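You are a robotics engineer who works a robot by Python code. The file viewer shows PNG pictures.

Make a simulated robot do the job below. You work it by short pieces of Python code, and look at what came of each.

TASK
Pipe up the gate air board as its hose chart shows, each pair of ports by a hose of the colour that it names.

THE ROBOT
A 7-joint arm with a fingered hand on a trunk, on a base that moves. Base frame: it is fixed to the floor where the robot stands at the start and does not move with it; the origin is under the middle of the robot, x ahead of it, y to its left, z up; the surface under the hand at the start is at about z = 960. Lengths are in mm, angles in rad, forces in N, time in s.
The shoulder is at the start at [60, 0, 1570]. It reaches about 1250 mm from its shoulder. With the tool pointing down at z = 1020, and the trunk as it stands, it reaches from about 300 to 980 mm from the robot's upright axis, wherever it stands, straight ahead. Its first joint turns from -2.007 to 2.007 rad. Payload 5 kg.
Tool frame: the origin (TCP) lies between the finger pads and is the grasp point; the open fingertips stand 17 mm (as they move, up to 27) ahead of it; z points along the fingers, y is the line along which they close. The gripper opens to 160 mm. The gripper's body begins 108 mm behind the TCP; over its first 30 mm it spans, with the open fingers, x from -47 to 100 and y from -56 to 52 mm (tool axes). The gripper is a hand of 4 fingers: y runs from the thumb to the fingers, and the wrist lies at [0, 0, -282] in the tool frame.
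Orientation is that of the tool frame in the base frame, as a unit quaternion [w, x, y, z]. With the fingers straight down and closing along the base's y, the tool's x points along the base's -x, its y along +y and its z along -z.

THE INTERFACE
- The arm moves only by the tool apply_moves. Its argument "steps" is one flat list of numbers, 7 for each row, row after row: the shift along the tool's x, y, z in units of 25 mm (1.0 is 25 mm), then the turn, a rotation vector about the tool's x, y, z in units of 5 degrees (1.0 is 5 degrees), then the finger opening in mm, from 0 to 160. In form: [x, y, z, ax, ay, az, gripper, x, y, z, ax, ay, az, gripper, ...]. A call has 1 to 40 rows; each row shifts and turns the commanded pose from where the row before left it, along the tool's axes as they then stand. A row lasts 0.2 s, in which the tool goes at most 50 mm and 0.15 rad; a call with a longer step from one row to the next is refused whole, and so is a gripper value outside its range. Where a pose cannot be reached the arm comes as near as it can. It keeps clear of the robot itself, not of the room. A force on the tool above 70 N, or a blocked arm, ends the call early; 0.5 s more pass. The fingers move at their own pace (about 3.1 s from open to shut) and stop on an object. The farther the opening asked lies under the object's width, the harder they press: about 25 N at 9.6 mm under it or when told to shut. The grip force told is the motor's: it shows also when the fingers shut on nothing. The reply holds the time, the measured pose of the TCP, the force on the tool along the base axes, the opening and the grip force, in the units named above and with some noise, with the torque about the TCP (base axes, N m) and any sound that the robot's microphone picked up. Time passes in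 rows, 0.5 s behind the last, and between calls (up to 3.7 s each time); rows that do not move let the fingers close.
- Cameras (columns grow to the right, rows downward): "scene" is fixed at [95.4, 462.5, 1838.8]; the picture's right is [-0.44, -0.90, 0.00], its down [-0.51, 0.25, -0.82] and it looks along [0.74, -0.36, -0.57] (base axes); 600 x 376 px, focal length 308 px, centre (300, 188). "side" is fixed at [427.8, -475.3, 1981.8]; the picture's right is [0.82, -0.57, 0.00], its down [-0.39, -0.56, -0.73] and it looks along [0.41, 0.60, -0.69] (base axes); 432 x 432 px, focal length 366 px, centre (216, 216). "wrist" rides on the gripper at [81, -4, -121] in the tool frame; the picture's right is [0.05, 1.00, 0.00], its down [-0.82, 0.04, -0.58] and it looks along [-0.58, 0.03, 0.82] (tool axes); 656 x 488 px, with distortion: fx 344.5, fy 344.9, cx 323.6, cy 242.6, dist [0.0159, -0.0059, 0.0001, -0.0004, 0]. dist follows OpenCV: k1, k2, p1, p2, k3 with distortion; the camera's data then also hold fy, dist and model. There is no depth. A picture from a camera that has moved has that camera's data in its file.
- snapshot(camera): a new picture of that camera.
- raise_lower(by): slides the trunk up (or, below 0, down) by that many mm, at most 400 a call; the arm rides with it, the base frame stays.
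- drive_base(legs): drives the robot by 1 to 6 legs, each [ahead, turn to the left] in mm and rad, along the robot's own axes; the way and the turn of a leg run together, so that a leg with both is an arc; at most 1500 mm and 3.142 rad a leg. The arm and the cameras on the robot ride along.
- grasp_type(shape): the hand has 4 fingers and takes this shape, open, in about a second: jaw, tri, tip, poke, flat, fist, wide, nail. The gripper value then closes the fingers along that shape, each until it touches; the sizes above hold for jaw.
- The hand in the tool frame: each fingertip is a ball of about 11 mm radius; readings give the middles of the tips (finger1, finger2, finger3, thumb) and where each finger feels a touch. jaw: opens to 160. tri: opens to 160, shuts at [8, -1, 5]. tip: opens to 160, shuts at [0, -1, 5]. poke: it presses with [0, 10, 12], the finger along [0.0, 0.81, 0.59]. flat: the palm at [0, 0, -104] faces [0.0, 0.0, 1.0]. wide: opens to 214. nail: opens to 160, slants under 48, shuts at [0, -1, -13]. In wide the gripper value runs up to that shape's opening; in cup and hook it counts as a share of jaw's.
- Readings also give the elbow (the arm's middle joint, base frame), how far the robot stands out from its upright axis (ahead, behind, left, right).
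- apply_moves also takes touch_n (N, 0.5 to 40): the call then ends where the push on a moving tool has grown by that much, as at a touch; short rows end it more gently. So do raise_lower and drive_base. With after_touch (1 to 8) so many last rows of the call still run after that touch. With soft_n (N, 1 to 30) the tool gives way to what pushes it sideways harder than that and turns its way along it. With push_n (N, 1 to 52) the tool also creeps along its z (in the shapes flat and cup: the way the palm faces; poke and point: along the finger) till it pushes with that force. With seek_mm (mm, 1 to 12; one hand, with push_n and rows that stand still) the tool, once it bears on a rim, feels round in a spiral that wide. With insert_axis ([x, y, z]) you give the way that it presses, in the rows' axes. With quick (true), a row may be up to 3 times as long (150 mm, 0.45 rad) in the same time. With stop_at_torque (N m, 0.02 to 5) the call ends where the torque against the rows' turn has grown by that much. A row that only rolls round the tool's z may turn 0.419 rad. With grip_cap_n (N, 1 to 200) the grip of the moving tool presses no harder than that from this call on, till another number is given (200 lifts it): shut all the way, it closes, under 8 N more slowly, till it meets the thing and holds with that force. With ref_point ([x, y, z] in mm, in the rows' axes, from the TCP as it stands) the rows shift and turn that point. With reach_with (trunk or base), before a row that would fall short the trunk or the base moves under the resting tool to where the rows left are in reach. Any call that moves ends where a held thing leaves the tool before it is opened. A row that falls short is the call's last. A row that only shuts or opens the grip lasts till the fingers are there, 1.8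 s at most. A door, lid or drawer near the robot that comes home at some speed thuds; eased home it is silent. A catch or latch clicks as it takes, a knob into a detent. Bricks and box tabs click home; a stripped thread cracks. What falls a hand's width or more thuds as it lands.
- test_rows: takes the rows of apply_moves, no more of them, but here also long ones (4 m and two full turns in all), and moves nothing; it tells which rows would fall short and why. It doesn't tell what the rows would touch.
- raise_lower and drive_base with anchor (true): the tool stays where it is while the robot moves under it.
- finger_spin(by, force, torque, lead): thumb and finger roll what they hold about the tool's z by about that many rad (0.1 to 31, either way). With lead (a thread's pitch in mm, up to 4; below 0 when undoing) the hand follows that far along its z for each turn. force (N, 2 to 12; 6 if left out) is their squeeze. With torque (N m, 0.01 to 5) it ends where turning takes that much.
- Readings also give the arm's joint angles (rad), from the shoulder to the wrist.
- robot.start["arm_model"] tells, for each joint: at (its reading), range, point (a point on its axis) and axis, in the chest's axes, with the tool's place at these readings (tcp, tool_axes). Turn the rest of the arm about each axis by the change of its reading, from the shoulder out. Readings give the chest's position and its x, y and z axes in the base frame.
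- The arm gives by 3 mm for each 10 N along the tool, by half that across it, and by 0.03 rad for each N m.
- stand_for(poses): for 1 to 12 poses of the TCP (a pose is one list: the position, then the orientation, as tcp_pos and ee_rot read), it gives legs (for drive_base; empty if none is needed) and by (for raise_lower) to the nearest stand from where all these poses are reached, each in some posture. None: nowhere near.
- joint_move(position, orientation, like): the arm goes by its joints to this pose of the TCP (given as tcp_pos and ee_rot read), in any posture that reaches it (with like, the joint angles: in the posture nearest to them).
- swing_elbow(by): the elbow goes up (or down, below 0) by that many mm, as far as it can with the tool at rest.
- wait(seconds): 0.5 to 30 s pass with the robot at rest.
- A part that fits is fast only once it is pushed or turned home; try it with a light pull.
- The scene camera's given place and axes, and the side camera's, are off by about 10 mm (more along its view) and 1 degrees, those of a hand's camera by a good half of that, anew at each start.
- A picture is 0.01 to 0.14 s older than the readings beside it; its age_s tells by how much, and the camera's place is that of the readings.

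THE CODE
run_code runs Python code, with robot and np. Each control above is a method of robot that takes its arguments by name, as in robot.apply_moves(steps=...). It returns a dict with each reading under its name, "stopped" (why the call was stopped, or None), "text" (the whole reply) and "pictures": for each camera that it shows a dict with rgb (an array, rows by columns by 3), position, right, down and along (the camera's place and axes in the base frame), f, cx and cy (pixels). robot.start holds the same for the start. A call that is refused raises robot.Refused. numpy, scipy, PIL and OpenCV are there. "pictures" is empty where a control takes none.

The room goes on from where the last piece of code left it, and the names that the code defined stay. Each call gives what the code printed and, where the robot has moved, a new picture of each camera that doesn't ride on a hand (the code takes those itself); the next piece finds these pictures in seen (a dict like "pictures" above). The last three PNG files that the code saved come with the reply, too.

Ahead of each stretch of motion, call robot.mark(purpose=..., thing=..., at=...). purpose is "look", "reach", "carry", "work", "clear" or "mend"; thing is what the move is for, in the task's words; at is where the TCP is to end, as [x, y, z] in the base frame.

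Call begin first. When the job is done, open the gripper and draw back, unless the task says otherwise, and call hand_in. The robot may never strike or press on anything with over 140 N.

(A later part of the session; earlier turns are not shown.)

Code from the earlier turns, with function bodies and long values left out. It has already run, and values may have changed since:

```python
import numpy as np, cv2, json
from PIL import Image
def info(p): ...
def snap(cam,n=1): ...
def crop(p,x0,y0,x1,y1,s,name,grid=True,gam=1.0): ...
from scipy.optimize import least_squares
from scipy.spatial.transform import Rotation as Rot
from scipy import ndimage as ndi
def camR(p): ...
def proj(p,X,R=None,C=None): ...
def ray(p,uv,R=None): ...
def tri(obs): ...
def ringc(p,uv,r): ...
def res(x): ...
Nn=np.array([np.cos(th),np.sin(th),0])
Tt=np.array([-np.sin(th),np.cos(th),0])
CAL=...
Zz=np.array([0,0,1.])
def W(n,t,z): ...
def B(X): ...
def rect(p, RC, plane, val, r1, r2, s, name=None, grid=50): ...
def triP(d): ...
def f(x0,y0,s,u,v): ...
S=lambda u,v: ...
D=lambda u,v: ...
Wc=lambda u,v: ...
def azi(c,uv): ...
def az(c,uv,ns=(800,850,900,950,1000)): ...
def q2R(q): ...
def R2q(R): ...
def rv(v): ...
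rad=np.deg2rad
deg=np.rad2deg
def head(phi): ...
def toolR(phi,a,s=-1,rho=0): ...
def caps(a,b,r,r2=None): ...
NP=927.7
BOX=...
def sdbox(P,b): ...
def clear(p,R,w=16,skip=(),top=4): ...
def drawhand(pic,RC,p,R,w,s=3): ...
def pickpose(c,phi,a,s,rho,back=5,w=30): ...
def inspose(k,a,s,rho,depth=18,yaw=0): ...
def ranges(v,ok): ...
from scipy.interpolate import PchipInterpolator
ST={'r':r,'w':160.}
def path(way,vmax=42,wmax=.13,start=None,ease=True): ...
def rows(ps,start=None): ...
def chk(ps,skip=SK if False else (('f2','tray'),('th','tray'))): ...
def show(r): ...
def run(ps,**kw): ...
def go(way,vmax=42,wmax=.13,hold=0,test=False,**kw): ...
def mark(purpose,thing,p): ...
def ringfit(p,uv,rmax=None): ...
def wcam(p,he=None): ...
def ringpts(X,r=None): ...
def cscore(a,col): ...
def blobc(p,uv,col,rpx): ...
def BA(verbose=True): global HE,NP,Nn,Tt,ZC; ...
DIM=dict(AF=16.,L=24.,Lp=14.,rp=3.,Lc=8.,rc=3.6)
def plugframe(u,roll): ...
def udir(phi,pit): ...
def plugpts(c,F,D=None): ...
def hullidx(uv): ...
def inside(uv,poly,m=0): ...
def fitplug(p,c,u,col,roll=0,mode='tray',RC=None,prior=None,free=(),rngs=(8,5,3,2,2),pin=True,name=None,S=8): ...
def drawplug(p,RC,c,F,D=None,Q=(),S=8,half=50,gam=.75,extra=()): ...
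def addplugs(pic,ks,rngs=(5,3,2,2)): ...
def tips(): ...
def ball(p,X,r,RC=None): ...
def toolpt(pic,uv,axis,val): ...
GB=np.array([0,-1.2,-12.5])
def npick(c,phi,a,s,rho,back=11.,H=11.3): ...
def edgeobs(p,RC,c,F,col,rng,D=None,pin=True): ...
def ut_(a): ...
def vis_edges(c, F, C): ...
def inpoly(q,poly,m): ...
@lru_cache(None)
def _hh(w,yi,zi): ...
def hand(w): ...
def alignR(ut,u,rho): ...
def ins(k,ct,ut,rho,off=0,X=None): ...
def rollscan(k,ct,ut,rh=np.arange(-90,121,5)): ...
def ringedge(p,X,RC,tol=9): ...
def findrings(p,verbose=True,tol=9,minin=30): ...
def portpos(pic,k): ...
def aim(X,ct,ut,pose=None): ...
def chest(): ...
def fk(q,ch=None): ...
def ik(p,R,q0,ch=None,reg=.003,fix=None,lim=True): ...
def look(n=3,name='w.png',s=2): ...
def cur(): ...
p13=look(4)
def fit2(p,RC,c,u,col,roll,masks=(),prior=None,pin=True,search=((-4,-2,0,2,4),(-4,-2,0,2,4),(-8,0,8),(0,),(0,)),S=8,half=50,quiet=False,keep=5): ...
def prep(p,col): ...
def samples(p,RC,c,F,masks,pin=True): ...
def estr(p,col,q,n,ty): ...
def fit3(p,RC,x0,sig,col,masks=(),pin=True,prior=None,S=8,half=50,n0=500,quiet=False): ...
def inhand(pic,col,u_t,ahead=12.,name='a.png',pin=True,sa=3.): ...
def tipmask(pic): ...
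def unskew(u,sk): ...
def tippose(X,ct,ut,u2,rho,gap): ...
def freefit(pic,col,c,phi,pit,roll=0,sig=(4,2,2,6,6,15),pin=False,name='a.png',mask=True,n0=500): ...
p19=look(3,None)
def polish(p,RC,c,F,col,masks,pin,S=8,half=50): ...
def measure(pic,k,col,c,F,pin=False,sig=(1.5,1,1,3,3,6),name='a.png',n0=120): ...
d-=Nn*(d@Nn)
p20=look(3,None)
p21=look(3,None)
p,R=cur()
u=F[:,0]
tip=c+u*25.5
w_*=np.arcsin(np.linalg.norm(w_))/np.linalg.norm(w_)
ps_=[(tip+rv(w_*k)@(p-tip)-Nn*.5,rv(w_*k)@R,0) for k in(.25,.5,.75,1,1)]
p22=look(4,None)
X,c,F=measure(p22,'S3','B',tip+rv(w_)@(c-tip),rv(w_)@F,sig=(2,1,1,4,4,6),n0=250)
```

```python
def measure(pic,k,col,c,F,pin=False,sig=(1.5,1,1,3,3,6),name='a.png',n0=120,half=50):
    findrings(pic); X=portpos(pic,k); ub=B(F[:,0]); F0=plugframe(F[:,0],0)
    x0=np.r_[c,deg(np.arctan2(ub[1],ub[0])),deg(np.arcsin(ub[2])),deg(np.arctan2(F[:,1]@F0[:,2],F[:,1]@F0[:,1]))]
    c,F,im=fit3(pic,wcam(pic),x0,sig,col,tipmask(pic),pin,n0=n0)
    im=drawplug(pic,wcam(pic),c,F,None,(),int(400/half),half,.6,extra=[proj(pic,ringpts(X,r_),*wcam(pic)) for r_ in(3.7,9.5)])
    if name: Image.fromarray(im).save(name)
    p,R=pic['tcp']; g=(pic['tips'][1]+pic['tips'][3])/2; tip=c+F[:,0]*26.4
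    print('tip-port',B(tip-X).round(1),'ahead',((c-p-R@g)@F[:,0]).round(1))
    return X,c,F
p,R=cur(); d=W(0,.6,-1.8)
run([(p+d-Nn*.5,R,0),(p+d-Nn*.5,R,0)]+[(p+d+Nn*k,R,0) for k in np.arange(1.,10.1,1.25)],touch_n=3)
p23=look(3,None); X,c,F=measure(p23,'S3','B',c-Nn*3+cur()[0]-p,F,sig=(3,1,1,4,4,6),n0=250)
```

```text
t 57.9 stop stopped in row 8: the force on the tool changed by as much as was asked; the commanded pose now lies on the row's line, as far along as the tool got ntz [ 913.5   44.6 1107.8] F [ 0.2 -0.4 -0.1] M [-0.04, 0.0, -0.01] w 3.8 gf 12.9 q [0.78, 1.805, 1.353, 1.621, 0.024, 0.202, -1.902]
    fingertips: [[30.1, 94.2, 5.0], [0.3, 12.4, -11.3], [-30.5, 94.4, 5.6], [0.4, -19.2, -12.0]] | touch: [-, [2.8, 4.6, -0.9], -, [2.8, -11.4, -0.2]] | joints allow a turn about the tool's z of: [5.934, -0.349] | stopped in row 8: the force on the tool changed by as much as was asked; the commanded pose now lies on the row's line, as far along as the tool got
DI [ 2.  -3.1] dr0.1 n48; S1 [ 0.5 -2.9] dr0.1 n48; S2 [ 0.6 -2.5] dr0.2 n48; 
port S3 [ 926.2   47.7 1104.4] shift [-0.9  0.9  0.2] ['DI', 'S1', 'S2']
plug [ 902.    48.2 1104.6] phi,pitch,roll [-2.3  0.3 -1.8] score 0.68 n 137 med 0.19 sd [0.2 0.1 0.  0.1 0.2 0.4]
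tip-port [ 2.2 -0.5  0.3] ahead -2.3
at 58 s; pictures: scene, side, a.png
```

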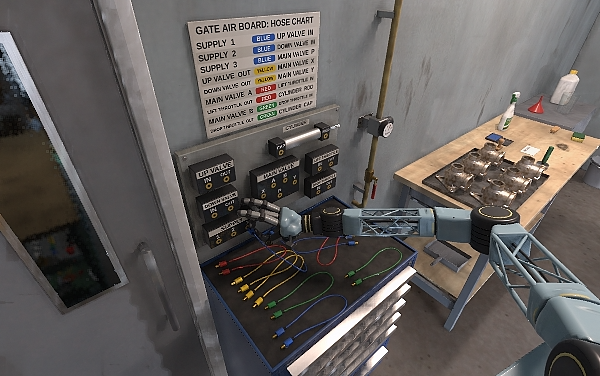

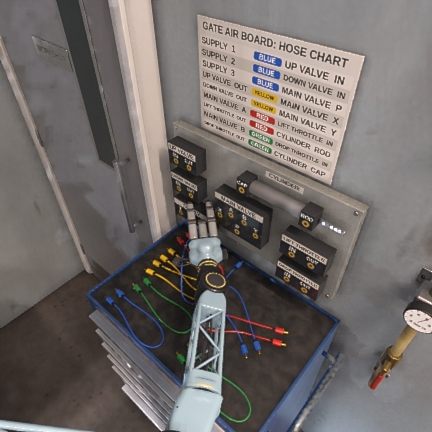

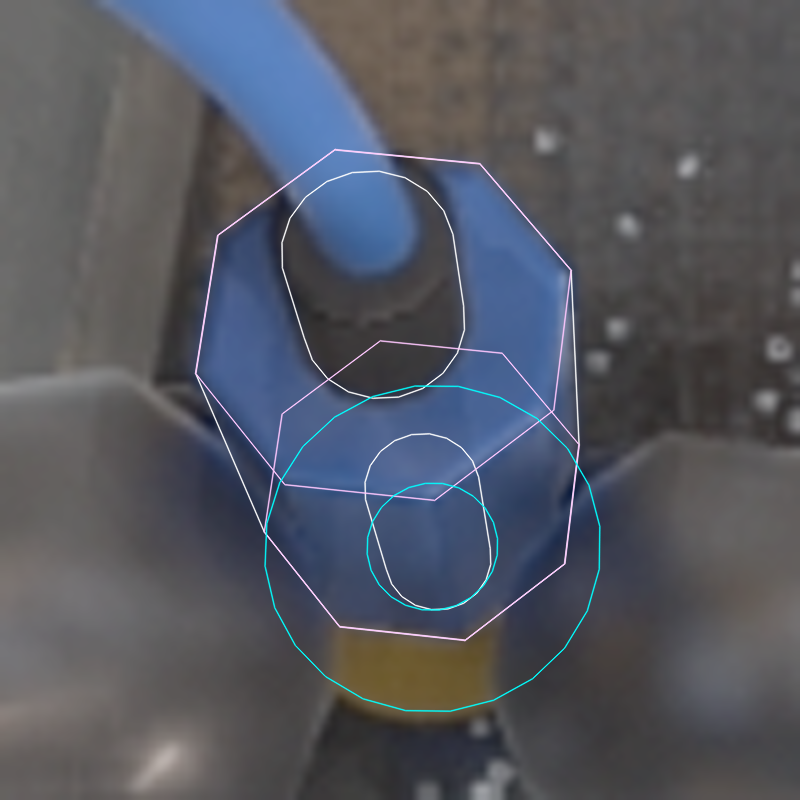

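```python
p,R=cur()
mark('work','blue hose plug into SUPPLY 3',p+Nn*6)
r=run([(p,R,0)]*3+[(p+Nn*k,R,0) for k in(1,2,3,4,5,6,6,6)],touch_n=7,grip_cap_n=30)
p24=look(3,None); X,c,F=measure(p24,'S3','B',c+(cur()[0]-p)*.5,F,sig=(3,1,1,4,4,10),n0=250)
```

```text
t 60.3 stop stopped in row 10: the force on the tool changed by as much as was asked; the commanded pose now lies on the row's line, as far along as the tool got ntz [ 918.3   42.6 1107.8] F [0.  0.2 0.1] M [-0.03, -0.14, -0.05] w 2.9 gf 25.5 q [0.773, 1.806, 1.354, 1.611, 0.023, 0.206, -1.902]
    fingertips: [[30.1, 94.2, 5.0], [0.3, 12.4, -11.3], [-30.5, 94.4, 5.6], [-0.3, -18.4, -11.8]] | touch: [-, [2.5, 4.6, -0.2], [-40.6, 79.7, -41.3], [2.8, -10.0, -0.2]] | joints allow a turn about the tool's z of: [5.76, -0.349] | stopped in row 10: the force on the tool changed by as much as was asked; the commanded pose now lies on the row's line, as far along as the tool got
DI [ 0.6 -0.6] dr0.1 n48; S1 [ 0.5 -0. ] dr0.0 n48; S2 [ 0.7 -0.2] dr0.0 n48; 
port S3 [ 927.1   46.9 1104.5] shift [-0.   0.1  0.3] ['DI', 'S1', 'S2']
plug [ 907.2   47.7 1104.6] phi,pitch,roll [-2.4  0.6 -2.2] score 0.69 n 142 med 0.24 sd [0.2 0.1 0.  0.1 0.2 0.4]
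tip-port [ 6.5 -0.3  0.4] ahead -2.6
at 60 s; pictures: scene, side, a.png
```

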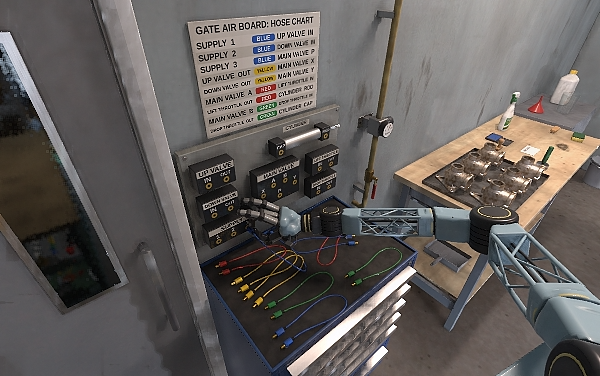

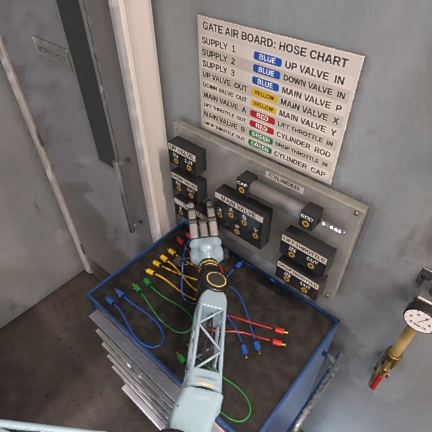

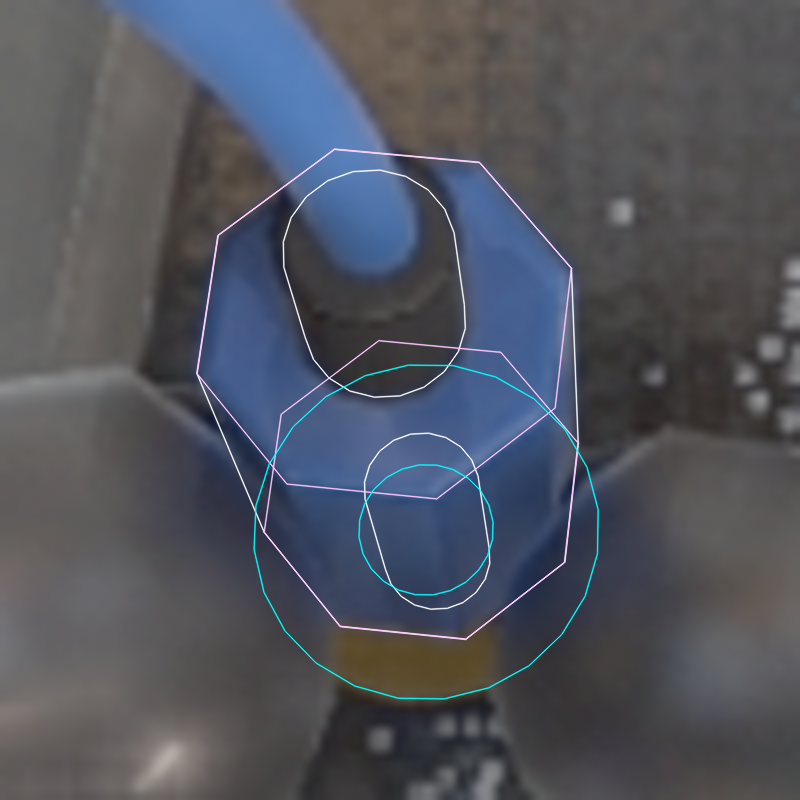

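```python
p,R=cur(); Q=rv(Nn*np.sign(np.cross(R[:,1],Zz+Tt)@Nn)*rad(-2.5))
g=(p24['tips'][1]+p24['tips'][3])/2
print('tips mid',B(p+R@g-X).round(1))
p1_=c+Q@(p-c)+Nn*2; R1=Q@R; print(clear(p1_,R1,10,top=3))
pb_=p1_-Nn*21.5+Tt*5.5
mark('mend','blue hose plug into SUPPLY 3',pb_)
ps_=[((p+p1_)/2,rv(Rot.from_matrix(Q).as_rotvec()/2)@R,0),(p1_,R1,0),(p1_,R1,0),(p1_,R1,19),(p1_,R1,19)]+[(p1_-Nn*k,R1,19) for k in(5,11,17)]+[(pb_,R1,19)]*2
run(ps_,grip_cap_n=20)
p25=look(3); X,c,F=measure(p25,'S3','B',c+Nn*2,F,sig=(3,1.5,1.5,5,5,12),n0=250)
```

```text
tips mid [-17.9 -12.2   1.1]
[(-2.4, 'f3', 'MAIN'), (3.1, 'nails', 'SUP'), (6.2, 'f3', 'board')]
t 63.6 stop None ntz [ 898.2   50.8 1106.9] F [-0.2 -1.   0.4] M [-0.05, 0.01, -0.01] w 19.1 gf 0.0 q [0.806, 1.841, 1.356, 1.66, 0.079, 0.194, -1.967]
    fingertips: [[29.9, 122.5, -12.8], [1.0, 19.5, -12.1], [-29.3, 124.9, -15.1], [0.2, -23.5, -14.5]] | joints allow a turn about the tool's z of: [5.934, 0.0]
DI [-0.6 -3.1] dr0.0 n48; DO [-0.4 -3.2] dr0.0 n48; S1 [-0.5 -2.9] dr0.0 n48; S2 [-0.4 -3.1] dr0.0 n48; 
port S3 [ 926.8   48.3 1103.8] shift [-0.3  1.5 -0.4] ['DI', 'DO', 'S1', 'S2']
plug [ 907.2   48.6 1103.4] phi,pitch,roll [-1.1  0.9 -0.8] score 0.72 n 122 med 0.19 sd [0.3 0.2 0.  0.2 0.1 0.6]
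tip-port [ 6.8 -0.2  0. ] ahead 18.8
at 64 s; pictures: scene, side, w.png, a.png
```

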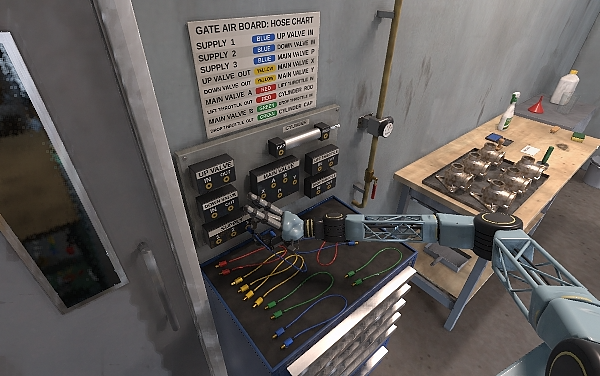

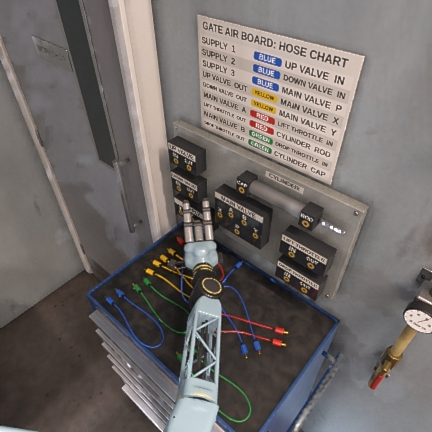

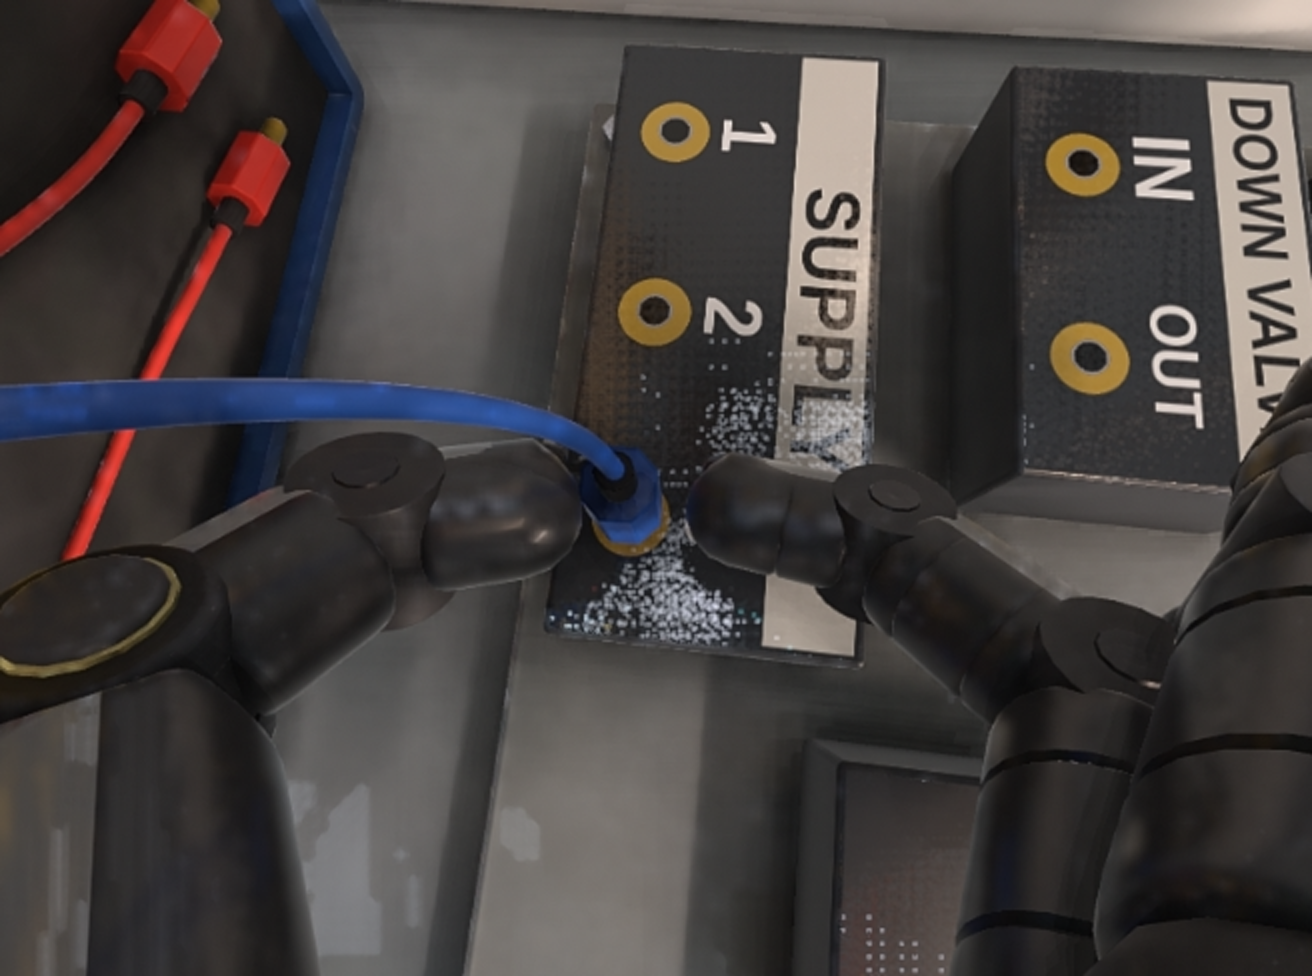

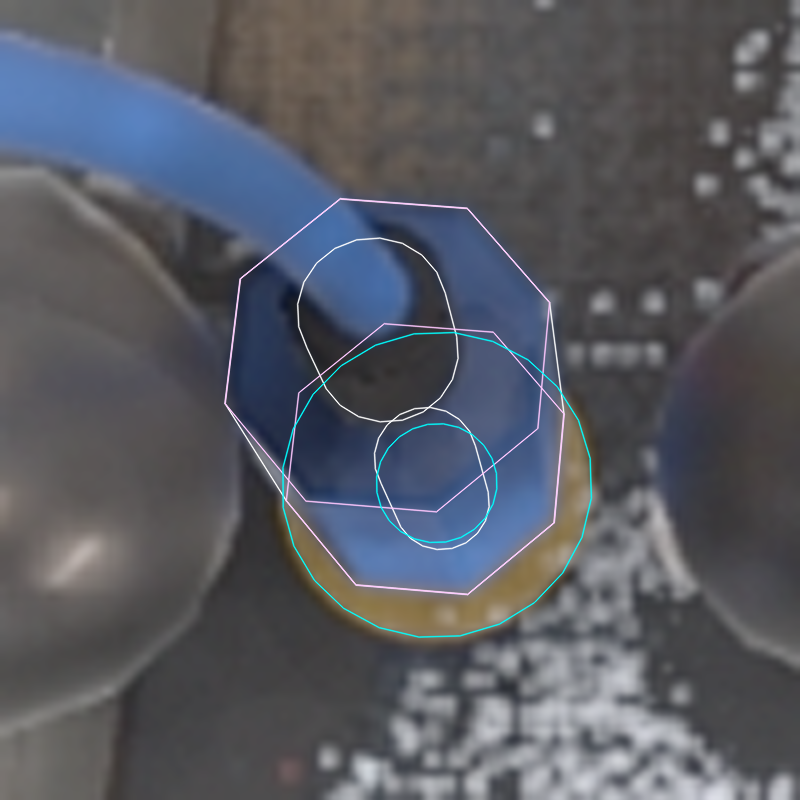

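```python
p,R=cur(); g=(p25['tips'][1]+p25['tips'][3])/2; gm=B(p+R@g-X); print('tips mid',gm.round(1))
d=W(0,-6.5-gm[1],0.5-gm[2]); print(B(d),clear(p+d+Nn*9,R,10,top=3))
mark('work','blue hose plug into SUPPLY 3',p+d+Nn*8)
r=run([(p+d,R,12),(p+d,R,0),(p+d,R,0),(p+d,R,0)]+[(p+d+Nn*k,R,0) for k in np.arange(1.5,12.1,1.5)],touch_n=14,grip_cap_n=20)
p26=look(3,None); X,c,F=measure(p26,'S3','B',c+Nn*5,F,sig=(3,1,1,3,3,10),n0=250)
```

```text
tips mid [-38.6  -7.3   1.7]
[ 0.          0.75143334 -1.23744287] [(10.9, 'f3', 'DOWN'), (11.7, 'f3', 'MAIN'), (15.6, 'nails', 'SUP')]
t 67.5 stop stopped in row 12: the force on the tool changed by as much as was asked; the commanded pose now lies on the row's line, as far along as the tool got ntz [ 904.    50.9 1106.5] F [-4.5 -1.2  1.3] M [-0.01, 0.03, -0.01] w 5.6 gf 20.1 q [0.794, 1.827, 1.349, 1.644, 0.154, 0.202, -2.026]
    fingertips: [[30.3, 94.2, 3.5], [-0.4, 12.7, -11.5], [-29.9, 96.1, 3.6], [0.3, -17.5, -13.2]] | touch: [-, [-4.2, 5.6, -1.3], -, [-3.4, -10.7, -1.7]] | joints allow a turn about the tool's z of: [5.934, 0.0] | heard: snap | stopped in row 12: the force on the tool changed by as much as was asked; the commanded pose now lies on the row's line, as far along as the tool got
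DI [-1.6  2.8] dr-0.1 n48; S1 [0.2 2.5] dr-0.1 n48; S2 [0.3 1.8] dr-0.1 n48; 
port S3 [ 928.1   46.2 1104.3] shift [ 1.  -0.6  0.1] ['DI', 'S1', 'S2']
plug [ 915.6   46.6 1103.9] phi,pitch,roll [-0.6  1.2  1.7] score 0.6 n 80 med 0.19 sd [0.4 0.2 0.1 0.2 0.3 0.7]
tip-port [13.9  0.1  0.2] ahead 19.0
at 67 s; pictures: scene, side, a.png
```

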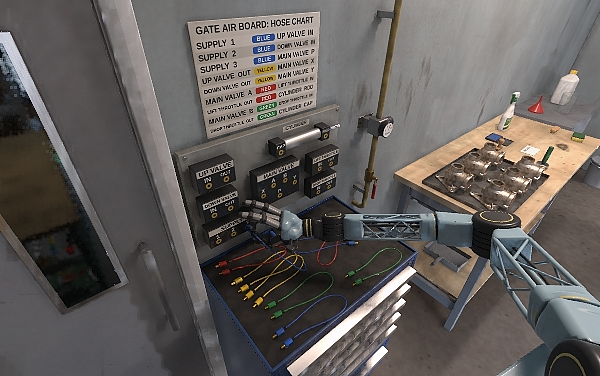

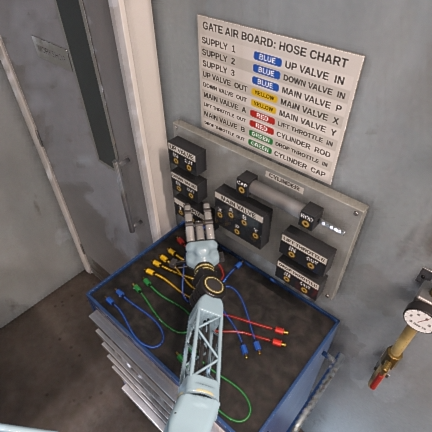

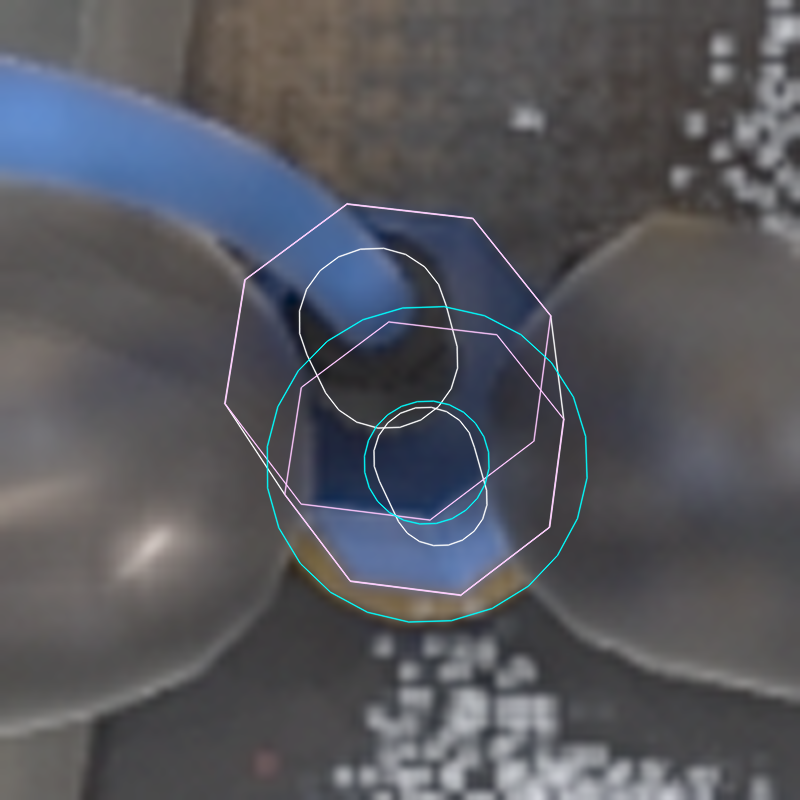

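```python
p,R=cur()
r=run([(p-Nn*k,R,0) for k in(1,2,3,3.5)],touch_n=6)
p27=look(2,None); X,c,F=measure(p27,'S3','B',c,F,sig=(1.5,1,1,3,3,10),n0=60,name=None)
DONE=['S3']
def trayview(name='b.png',z=968.3):
    a=rect(snap('side',3),CAL['side'],'z',z,(-470,250),(520,1010),1.3); b=rect(snap('scene',3),CAL['scene'],'z',z,(-470,250),(520,1010),1.3)
    Image.fromarray(np.hstack([a,b])).save(name)
trayview()
def ontray(pic,uv,RC=None,z=968.3):
    RC=RC or wcam(pic); d=ray(pic,uv,RC[0]); return RC[1]+d*(z-RC[1][2])/d[2]
c2=ontray(p13,(215/2,425/2)); print(B(c2))
c2,F2,im=fit3(p13,wcam(p13),np.r_[c2,10,0,0],[3,3,.5,12,1,15],'B'); Image.fromarray(im).save('a.png')
```

```text
t 68.5 stop None ntz [ 903.5   50.7 1106.4] F [ 4.5 -0.6  1. ] M [0.01, -0.04, 0.03] w 4.6 gf 19.8 q [0.796, 1.827, 1.349, 1.648, 0.152, 0.199, -2.026]
    fingertips: [[30.3, 94.2, 3.5], [-0.1, 13.3, -11.4], [-29.9, 96.1, 3.6], [0.3, -17.5, -13.2]] | touch: [-, [-3.7, 6.0, -1.0], -, [-4.0, -9.9, -0.8]] | joints allow a turn about the tool's z of: [5.934, 0.0]
DI [-1.3  2.9] dr-0.1 n48; S1 [0.5 2.6] dr-0.1 n48; S2 [0.5 1.9] dr-0.1 n48; 
port S3 [ 928.1   46.2 1104.4] shift [ 1.  -0.6  0.2] ['DI', 'S1', 'S2']
plug [ 915.8   46.6 1104. ] phi,pitch,roll [-1.   1.3  0.5] score 0.62 n 79 med 0.2 sd [0.4 0.2 0.1 0.2 0.2 0.7]
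tip-port [14.   0.   0.2] ahead 19.7
[962.10253521 -78.78550616 968.3       ]
plug [961.4 -78.8 968.4] phi,pitch,roll [-2.5  0.8 -1.5] score 0.65 n 124 med 0.38 sd [0.5 0.1 0.3 0.2 0.3 0.6]
at 69 s; pictures: scene, side, b.png, a.png
```

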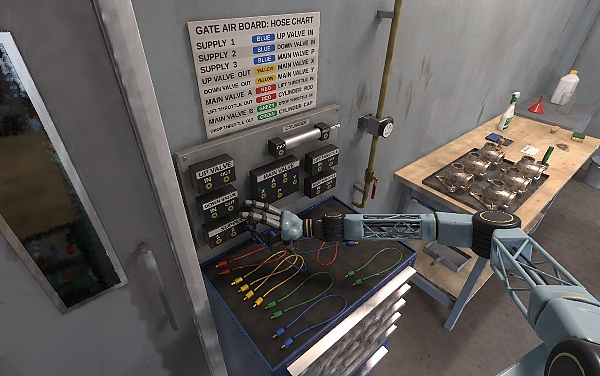

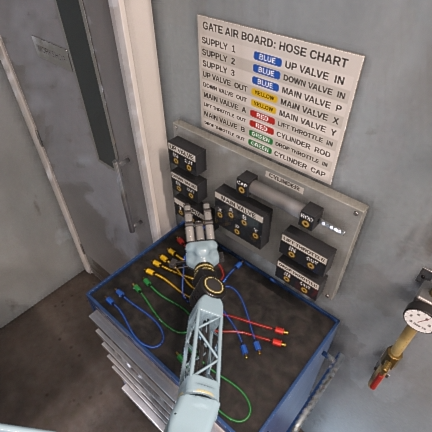

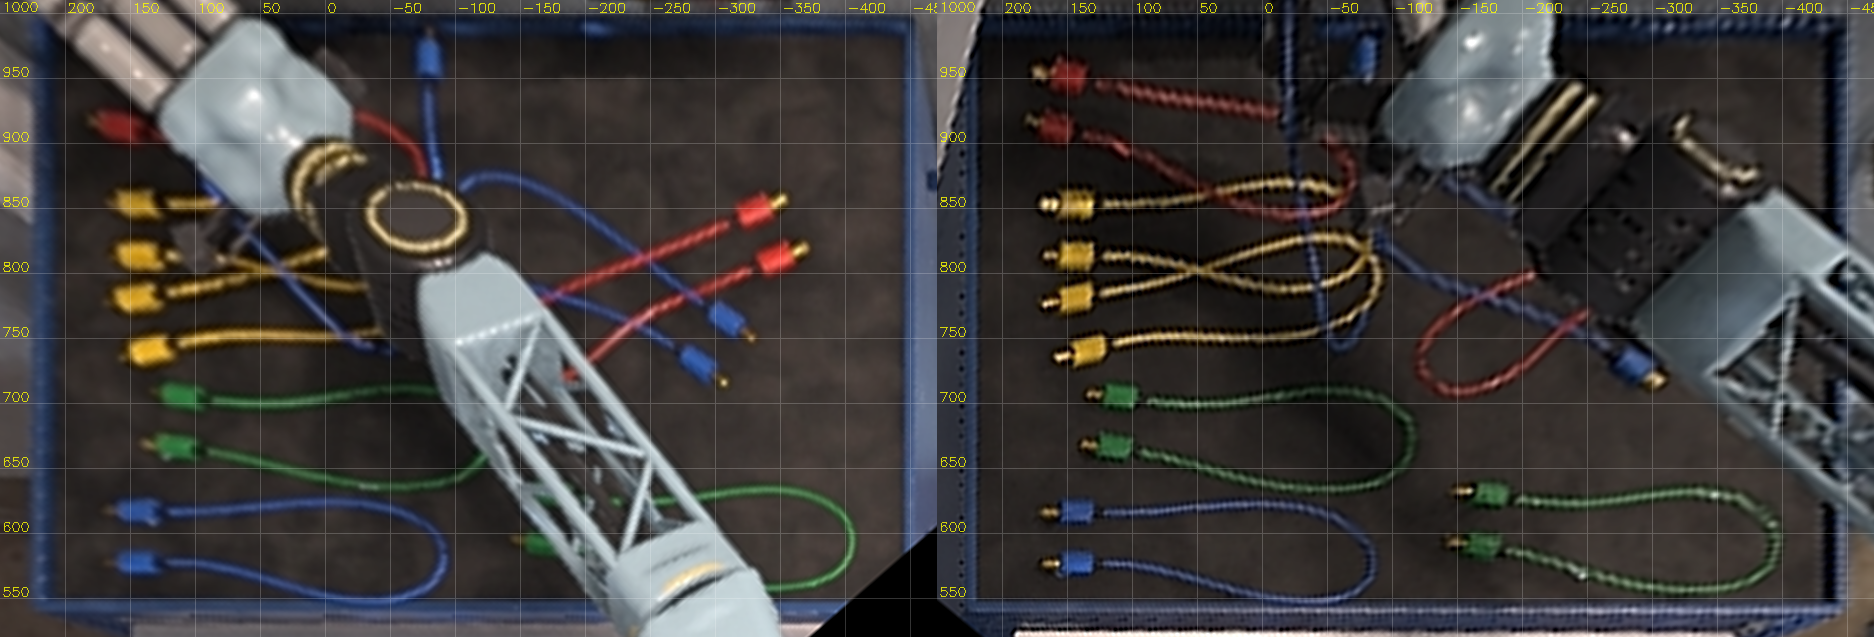

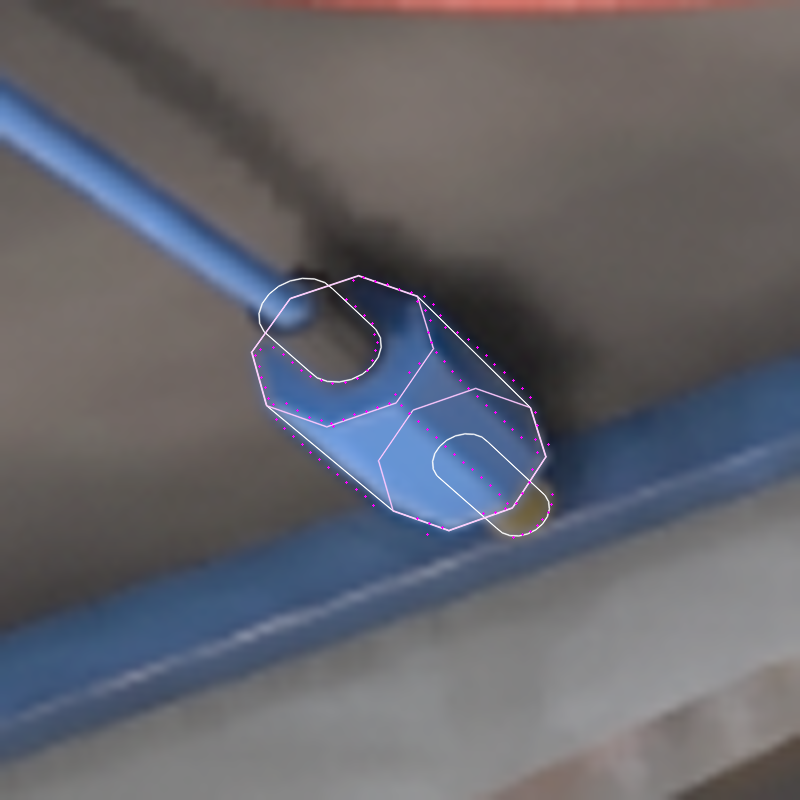

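```python
def npick(c,phi,a,s,rho,back=18.,H=8.):
    R=toolR(phi,a,s,rho); g=np.array([c[0],c[1],968.2+H])-head(phi)*back; return g-R@GB,R
def nominal(a,s=-1,ahead=18.7,H=8.):
    u=ut_(s*a); up=np.array([0,0,-1.])+u*u[2]; up/=np.linalg.norm(up); return GB+u*ahead-up*H,u
BOX['MAIN']=(NP,975,-182,-4,1159,1291)
for k in('UP','DOWN','SUP','CAPb','RODb','LIFT','DROP'): b=BOX[k]; BOX[k]=(NP,975,b[2],b[3],b[4]-2,b[5]-2) if b[4] in(1310,1199,1090,1334,1089) else b
BOX['rimB']=(988,998,-450,228,900,969.)
for a in(50,58,65):
    c_t,u_t=nominal(a); rollscan('P',c_t,u_t,np.arange(-60,30,5))
    for rho in(4,6,8): print('  pick',a,rho,clear(*npick(c2,-2.5,a,-1,rho),22,(('th','tray'),('f2','tray')),4))
```

```text
P -60:24 -55:20 -50:16 -45:12 -40:10 -35:6 -30:1(f3-MAIN) -25:-3(f3-MAIN) -20:-4(f3-MAIN) -15:-3(f3-MAIN) -10:-3(f3-MAIN) -5:-3(f3-MAIN) 0:-4(f3-MAIN) 5:-6(f3-MAIN) 10:-8(f3-MAIN) 15:-11(f3-MAIN) 20:-14(f3-MAIN) 25:-14(f3-MAIN)
  pick 50 4 [(-5.0, 'f1', 'tray'), (-0.5, 'nails', 'tray'), (15.4, 'f3', 'wall'), (28.2, 'f3', 'rimB')]
  pick 50 6 [(-0.9, 'nails', 'tray'), (-0.6, 'f1', 'tray'), (15.5, 'f3', 'wall'), (28.0, 'f3', 'board')]
  pick 50 8 [(-1.4, 'nails', 'tray'), (3.8, 'f1', 'tray'), (15.5, 'f3', 'wall'), (26.0, 'f3', 'board')]
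P -60:21 -55:17 -50:14 -45:10 -40:7 -35:4 -30:0(f3-MAIN) -25:-2(f3-MAIN) -20:-5(f3-MAIN) -15:-5(f3-MAIN) -10:-4(f3-MAIN) -5:-4(f3-MAIN) 0:-5(f3-MAIN) 5:-7(f3-MAIN) 10:-9(f3-MAIN) 15:-10(f3-MAIN) 20:-13(f3-MAIN) 25:-15(f3-MAIN)
  pick 58 4 [(-1.6, 'f1', 'tray'), (-0.7, 'nails', 'tray'), (12.9, 'f3', 'wall'), (22.9, 'f3', 'board')]
  pick 58 6 [(-1.2, 'nails', 'tray'), (2.8, 'f1', 'tray'), (12.9, 'f3', 'wall'), (21.5, 'f3', 'board')]
  pick 58 8 [(-1.6, 'nails', 'tray'), (7.2, 'f1', 'tray'), (13.0, 'f3', 'wall'), (20.1, 'f3', 'board')]
P -60:15 -55:12 -50:9 -45:6 -40:3 -35:1(f3-MAIN) -30:-1(f3-MAIN) -25:-4(f3-MAIN) -20:-5(f3-MAIN) -15:-5(f3-MAIN) -10:-4(f3-MAIN) -5:-4(f3-MAIN) 0:-5(f3-MAIN) 5:-7(f3-MAIN) 10:-9(f3-MAIN) 15:-11(f3-MAIN) 20:-12(f3-MAIN) 25:-15(f3-MAIN)
  pick 65 4 [(-0.7, 'nails', 'tray'), (1.7, 'f1', 'tray'), (11.1, 'f3', 'wall'), (15.9, 'f3', 'board')]
  pick 65 6 [(-1.1, 'nails', 'tray'), (6.0, 'f1', 'tray'), (11.1, 'f3', 'wall'), (14.9, 'f3', 'board')]
  pick 65 8 [(-1.6, 'nails', 'tray'), (10.4, 'f1', 'tray'), (11.2, 'f3', 'wall'), (14.0, 'f3', 'board')]
at 69 s; pictures: none, as the robot has not moved
```

```python
HOSE={}
def sethose(nm,pts):
    pts=np.array(pts,float); L=np.r_[0,np.cumsum(np.linalg.norm(np.diff(pts,axis=0),axis=1))]
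    HOSE[nm]=PchipInterpolator(L,pts)(np.arange(0,L[-1],5.))
def hoseclear(ps,top=3):
    o=[]
    for i,(p,R,w) in enumerate(ps):
        for nm,S_ in hand(int(round(max(w,16)/2)*2)).items():
            P=B(S_[:,:3]@R.T+p)
            for k,H in HOSE.items(): o.append((round(float((np.linalg.norm(P[:,None]-H[None],axis=2)-S_[:,3:4]).min()-2),1),nm,k,i))
    o.sort(); s_=set(); out=[]
    for c in o:
        if c[1:3] not in s_: s_.add(c[1:3]); out.append(c)
    return out[:top]
def test(ps,start=None):
    t=robot.test_rows(steps=rows(ps))['text'].split('\n')[0]
    print(len(ps),'rows',chk(ps,(('f2','tray'),('th','tray'),('nails','tray'))),'\n hoses',hoseclear(ps),'\n',t); return 'every row' in t
sethose('B2',[(893,47,1104),(860,45,1092),(820,35,1055),(780,10,1015),(750,-30,985),(760,-65,975),(820,-80,970),(925,-79,968)])
p,R=cur(); pg,Rg=npick(c2,-2.5,56,-1,6.5)
ST['w']=20
ps_=[(p,R,20)]+path([(p+W(-14,-14,0),R,22),(W(865,-60,1090),toolR(0,52,-1,50),24),(W(890,-115,1025),toolR(-2,55,-1,14),24),(pg+W(-8,0,20),Rg,24)],vmax=26,wmax=.12)
test(ps_)
```

```text
17 rows [(-0.0, 'th', 'plugS3', 0), (2.8, 'f2', 'plugS3', 0), (3.8, 'nails', 'plugS3', 0), (9.6, 'f3', 'SUP', 12)] 
 hoses [(7.9, 'th', 'B2', 0), (9.8, 'nails', 'B2', 1), (10.2, 'f2', 'B2', 0)] 
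 every row is in reach
at 69 s; pictures: scene, side
```

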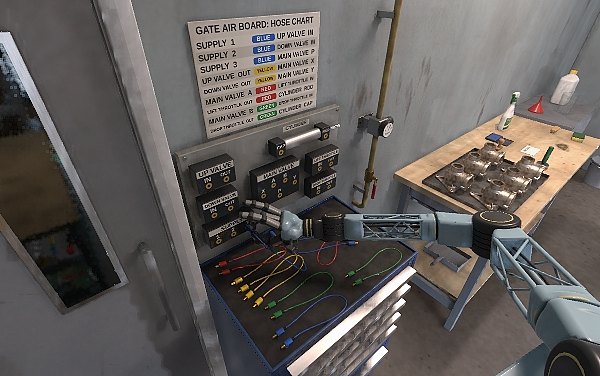

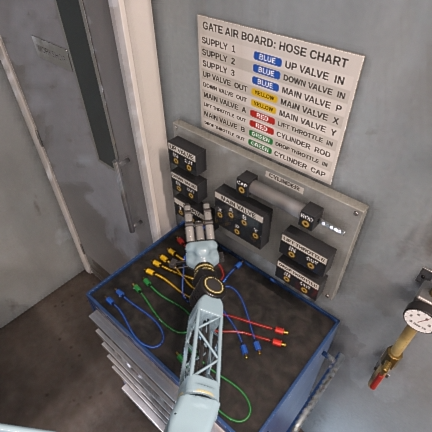

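```python
mark('clear','blue hose plug in SUPPLY 3',ps_[6][0])
run(ps_[:2]+[ps_[2]]) if False else None
mark('reach','other plug of the blue hose',pg)
run(ps_)
def trayfit(pic,c,phi,col,sig=(4,4,.4,8,2,15),name='a.png',n0=300,masks=True):
    c,F,im=fit3(pic,wcam(pic),np.r_[c[0],c[1],968.2,phi,0,0],sig,col,tipmask(pic) if masks else (),True,n0=n0)
    if name: Image.fromarray(im).save(name)
    u=B(F[:,0]); return c,deg(np.arctan2(u[1],u[0]))
pk=look(3); c2,ph2=trayfit(pk,c2,-2.5,'B')
```

```text
t 73.9 stop None ntz [940.1 -73.  987.9] F [ 0.1 -0.3  0.1] M [0.01, 0.05, 0.01] w 23.4 gf 0.0 q [0.023, 1.051, 0.223, 1.56, 0.106, -0.038, -1.81]
    fingertips: [[29.6, 125.0, -15.7], [0.0, 22.2, -11.9], [-29.8, 125.0, -14.9], [-0.3, -24.1, -14.2]] | joints allow a turn about the tool's z of: [6.283, -3.491]
plug [961.6 -79.5 968.7] phi,pitch,roll [-4.4  1.7 -2.2] score 0.65 n 146 med 0.29 sd [0.4 0.1 0.2 0.2 0.2 0.4]
at 74 s; pictures: scene, side, w.png, a.png
```

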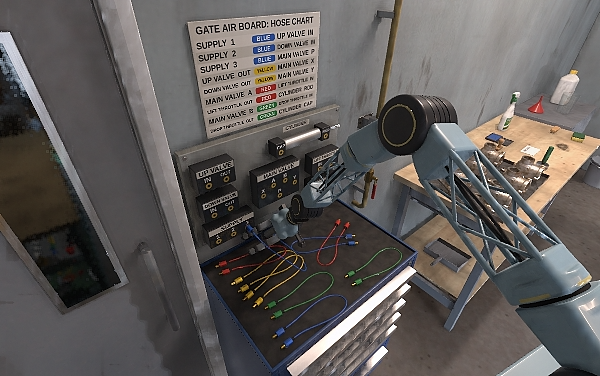

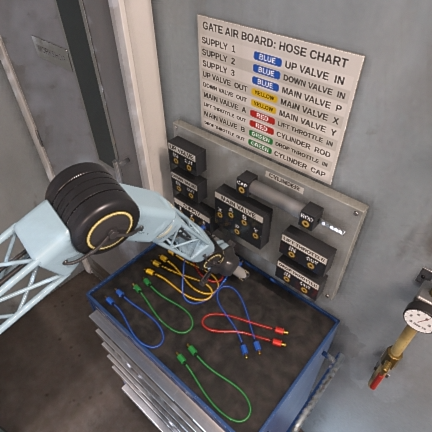

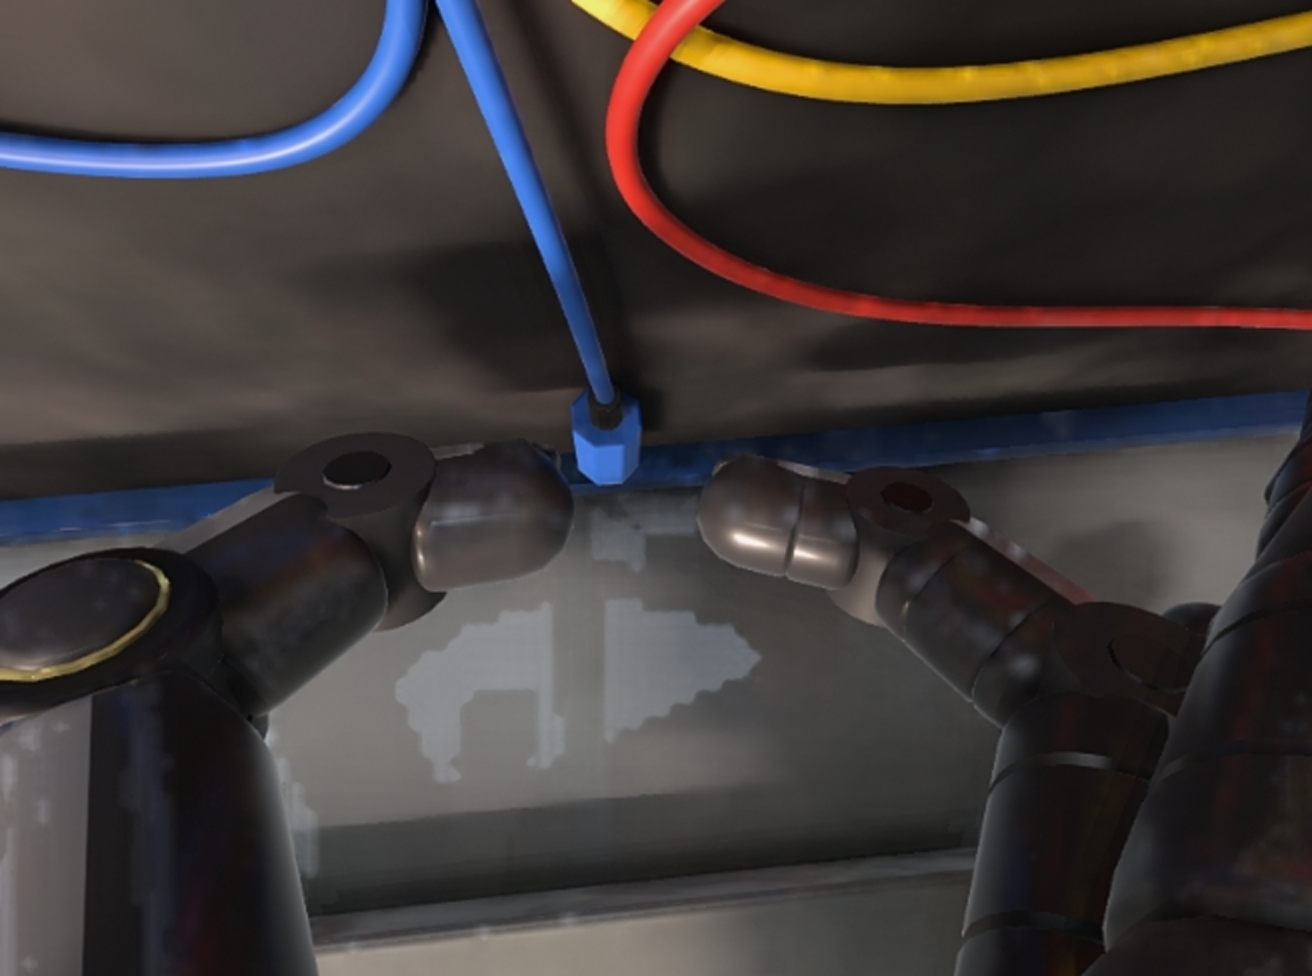

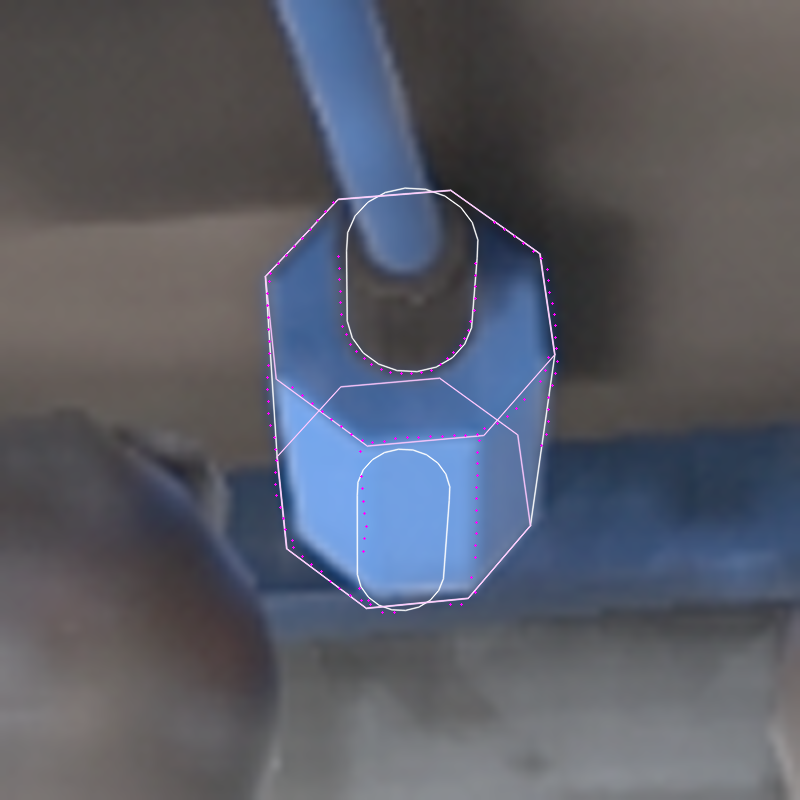

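```python
def descend(c,phi,a,rho,w=24,s=-1,back=18.):
    pg,Rg=npick(c,phi,a,s,rho,back); p,R=cur()
    ps_=path([(pg+Zz*5,Rg,w)],vmax=5,wmax=.05,ease=False)+[(pg+Zz*k,Rg,w) for k in(3.5,2,.8,-.4,-1.6,-2.8)]
    r=run(ps_,touch_n=2.5); print('tips',B(tips()).round(1).tolist()); return r
def tips(): p,R=cur(); return np.array(ST['r']['fingertips'])@R.T+p
def grip(dz=0,cap=15):
    p,R=cur(); return run([(p+Zz*dz,R,0)]*2,grip_cap_n=cap)
descend(c2,-3.5,56,6.5)
pk=look(2); c2,ph2=trayfit(pk,c2,-3.5,'B',sig=(2,2,.4,3,2,8),n0=80); print('ahead',((c2-(tips()[1]+tips()[3])/2)@head(ph2)).round(1))
```

```text
t 76.7 stop stopped in row 11: the force on the tool changed by as much as was asked; the commanded pose now lies on the row's line, as far along as the tool got ntz [951.1 -75.4 964. ] F [-0.6  0.6  1.5] M [-0.04, 0.04, 0.01] w 23.7 gf 0.1 q [-0.007, 1.094, 0.188, 1.508, 0.115, -0.03, -1.789]
    fingertips: [[29.6, 125.0, -15.7], [0.0, 22.2, -11.9], [-29.8, 125.0, -14.9], [-0.3, -24.1, -14.2]] | touch: [-, -, -, [8.0, -25.6, -2.3]] | joints allow a turn about the tool's z of: [6.283, -3.491] | stopped in row 11: the force on the tool changed by as much as was asked; the commanded pose now lies on the row's line, as far along as the tool got
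tips [[924.8, 51.0, 974.2], [945.7, -54.0, 976.2], [974.4, 44.7, 1006.2], [942.0, -100.1, 973.3]]
plug [961.3 -79.4 967.6] phi,pitch,roll [-3.7  1.6 -0.5] score 0.66 n 140 med 0.29 sd [0.3 0.1 0.1 0.2 0.2 0.5]
ahead 18.6
at 77 s; pictures: scene, side, w.png, a.png
```

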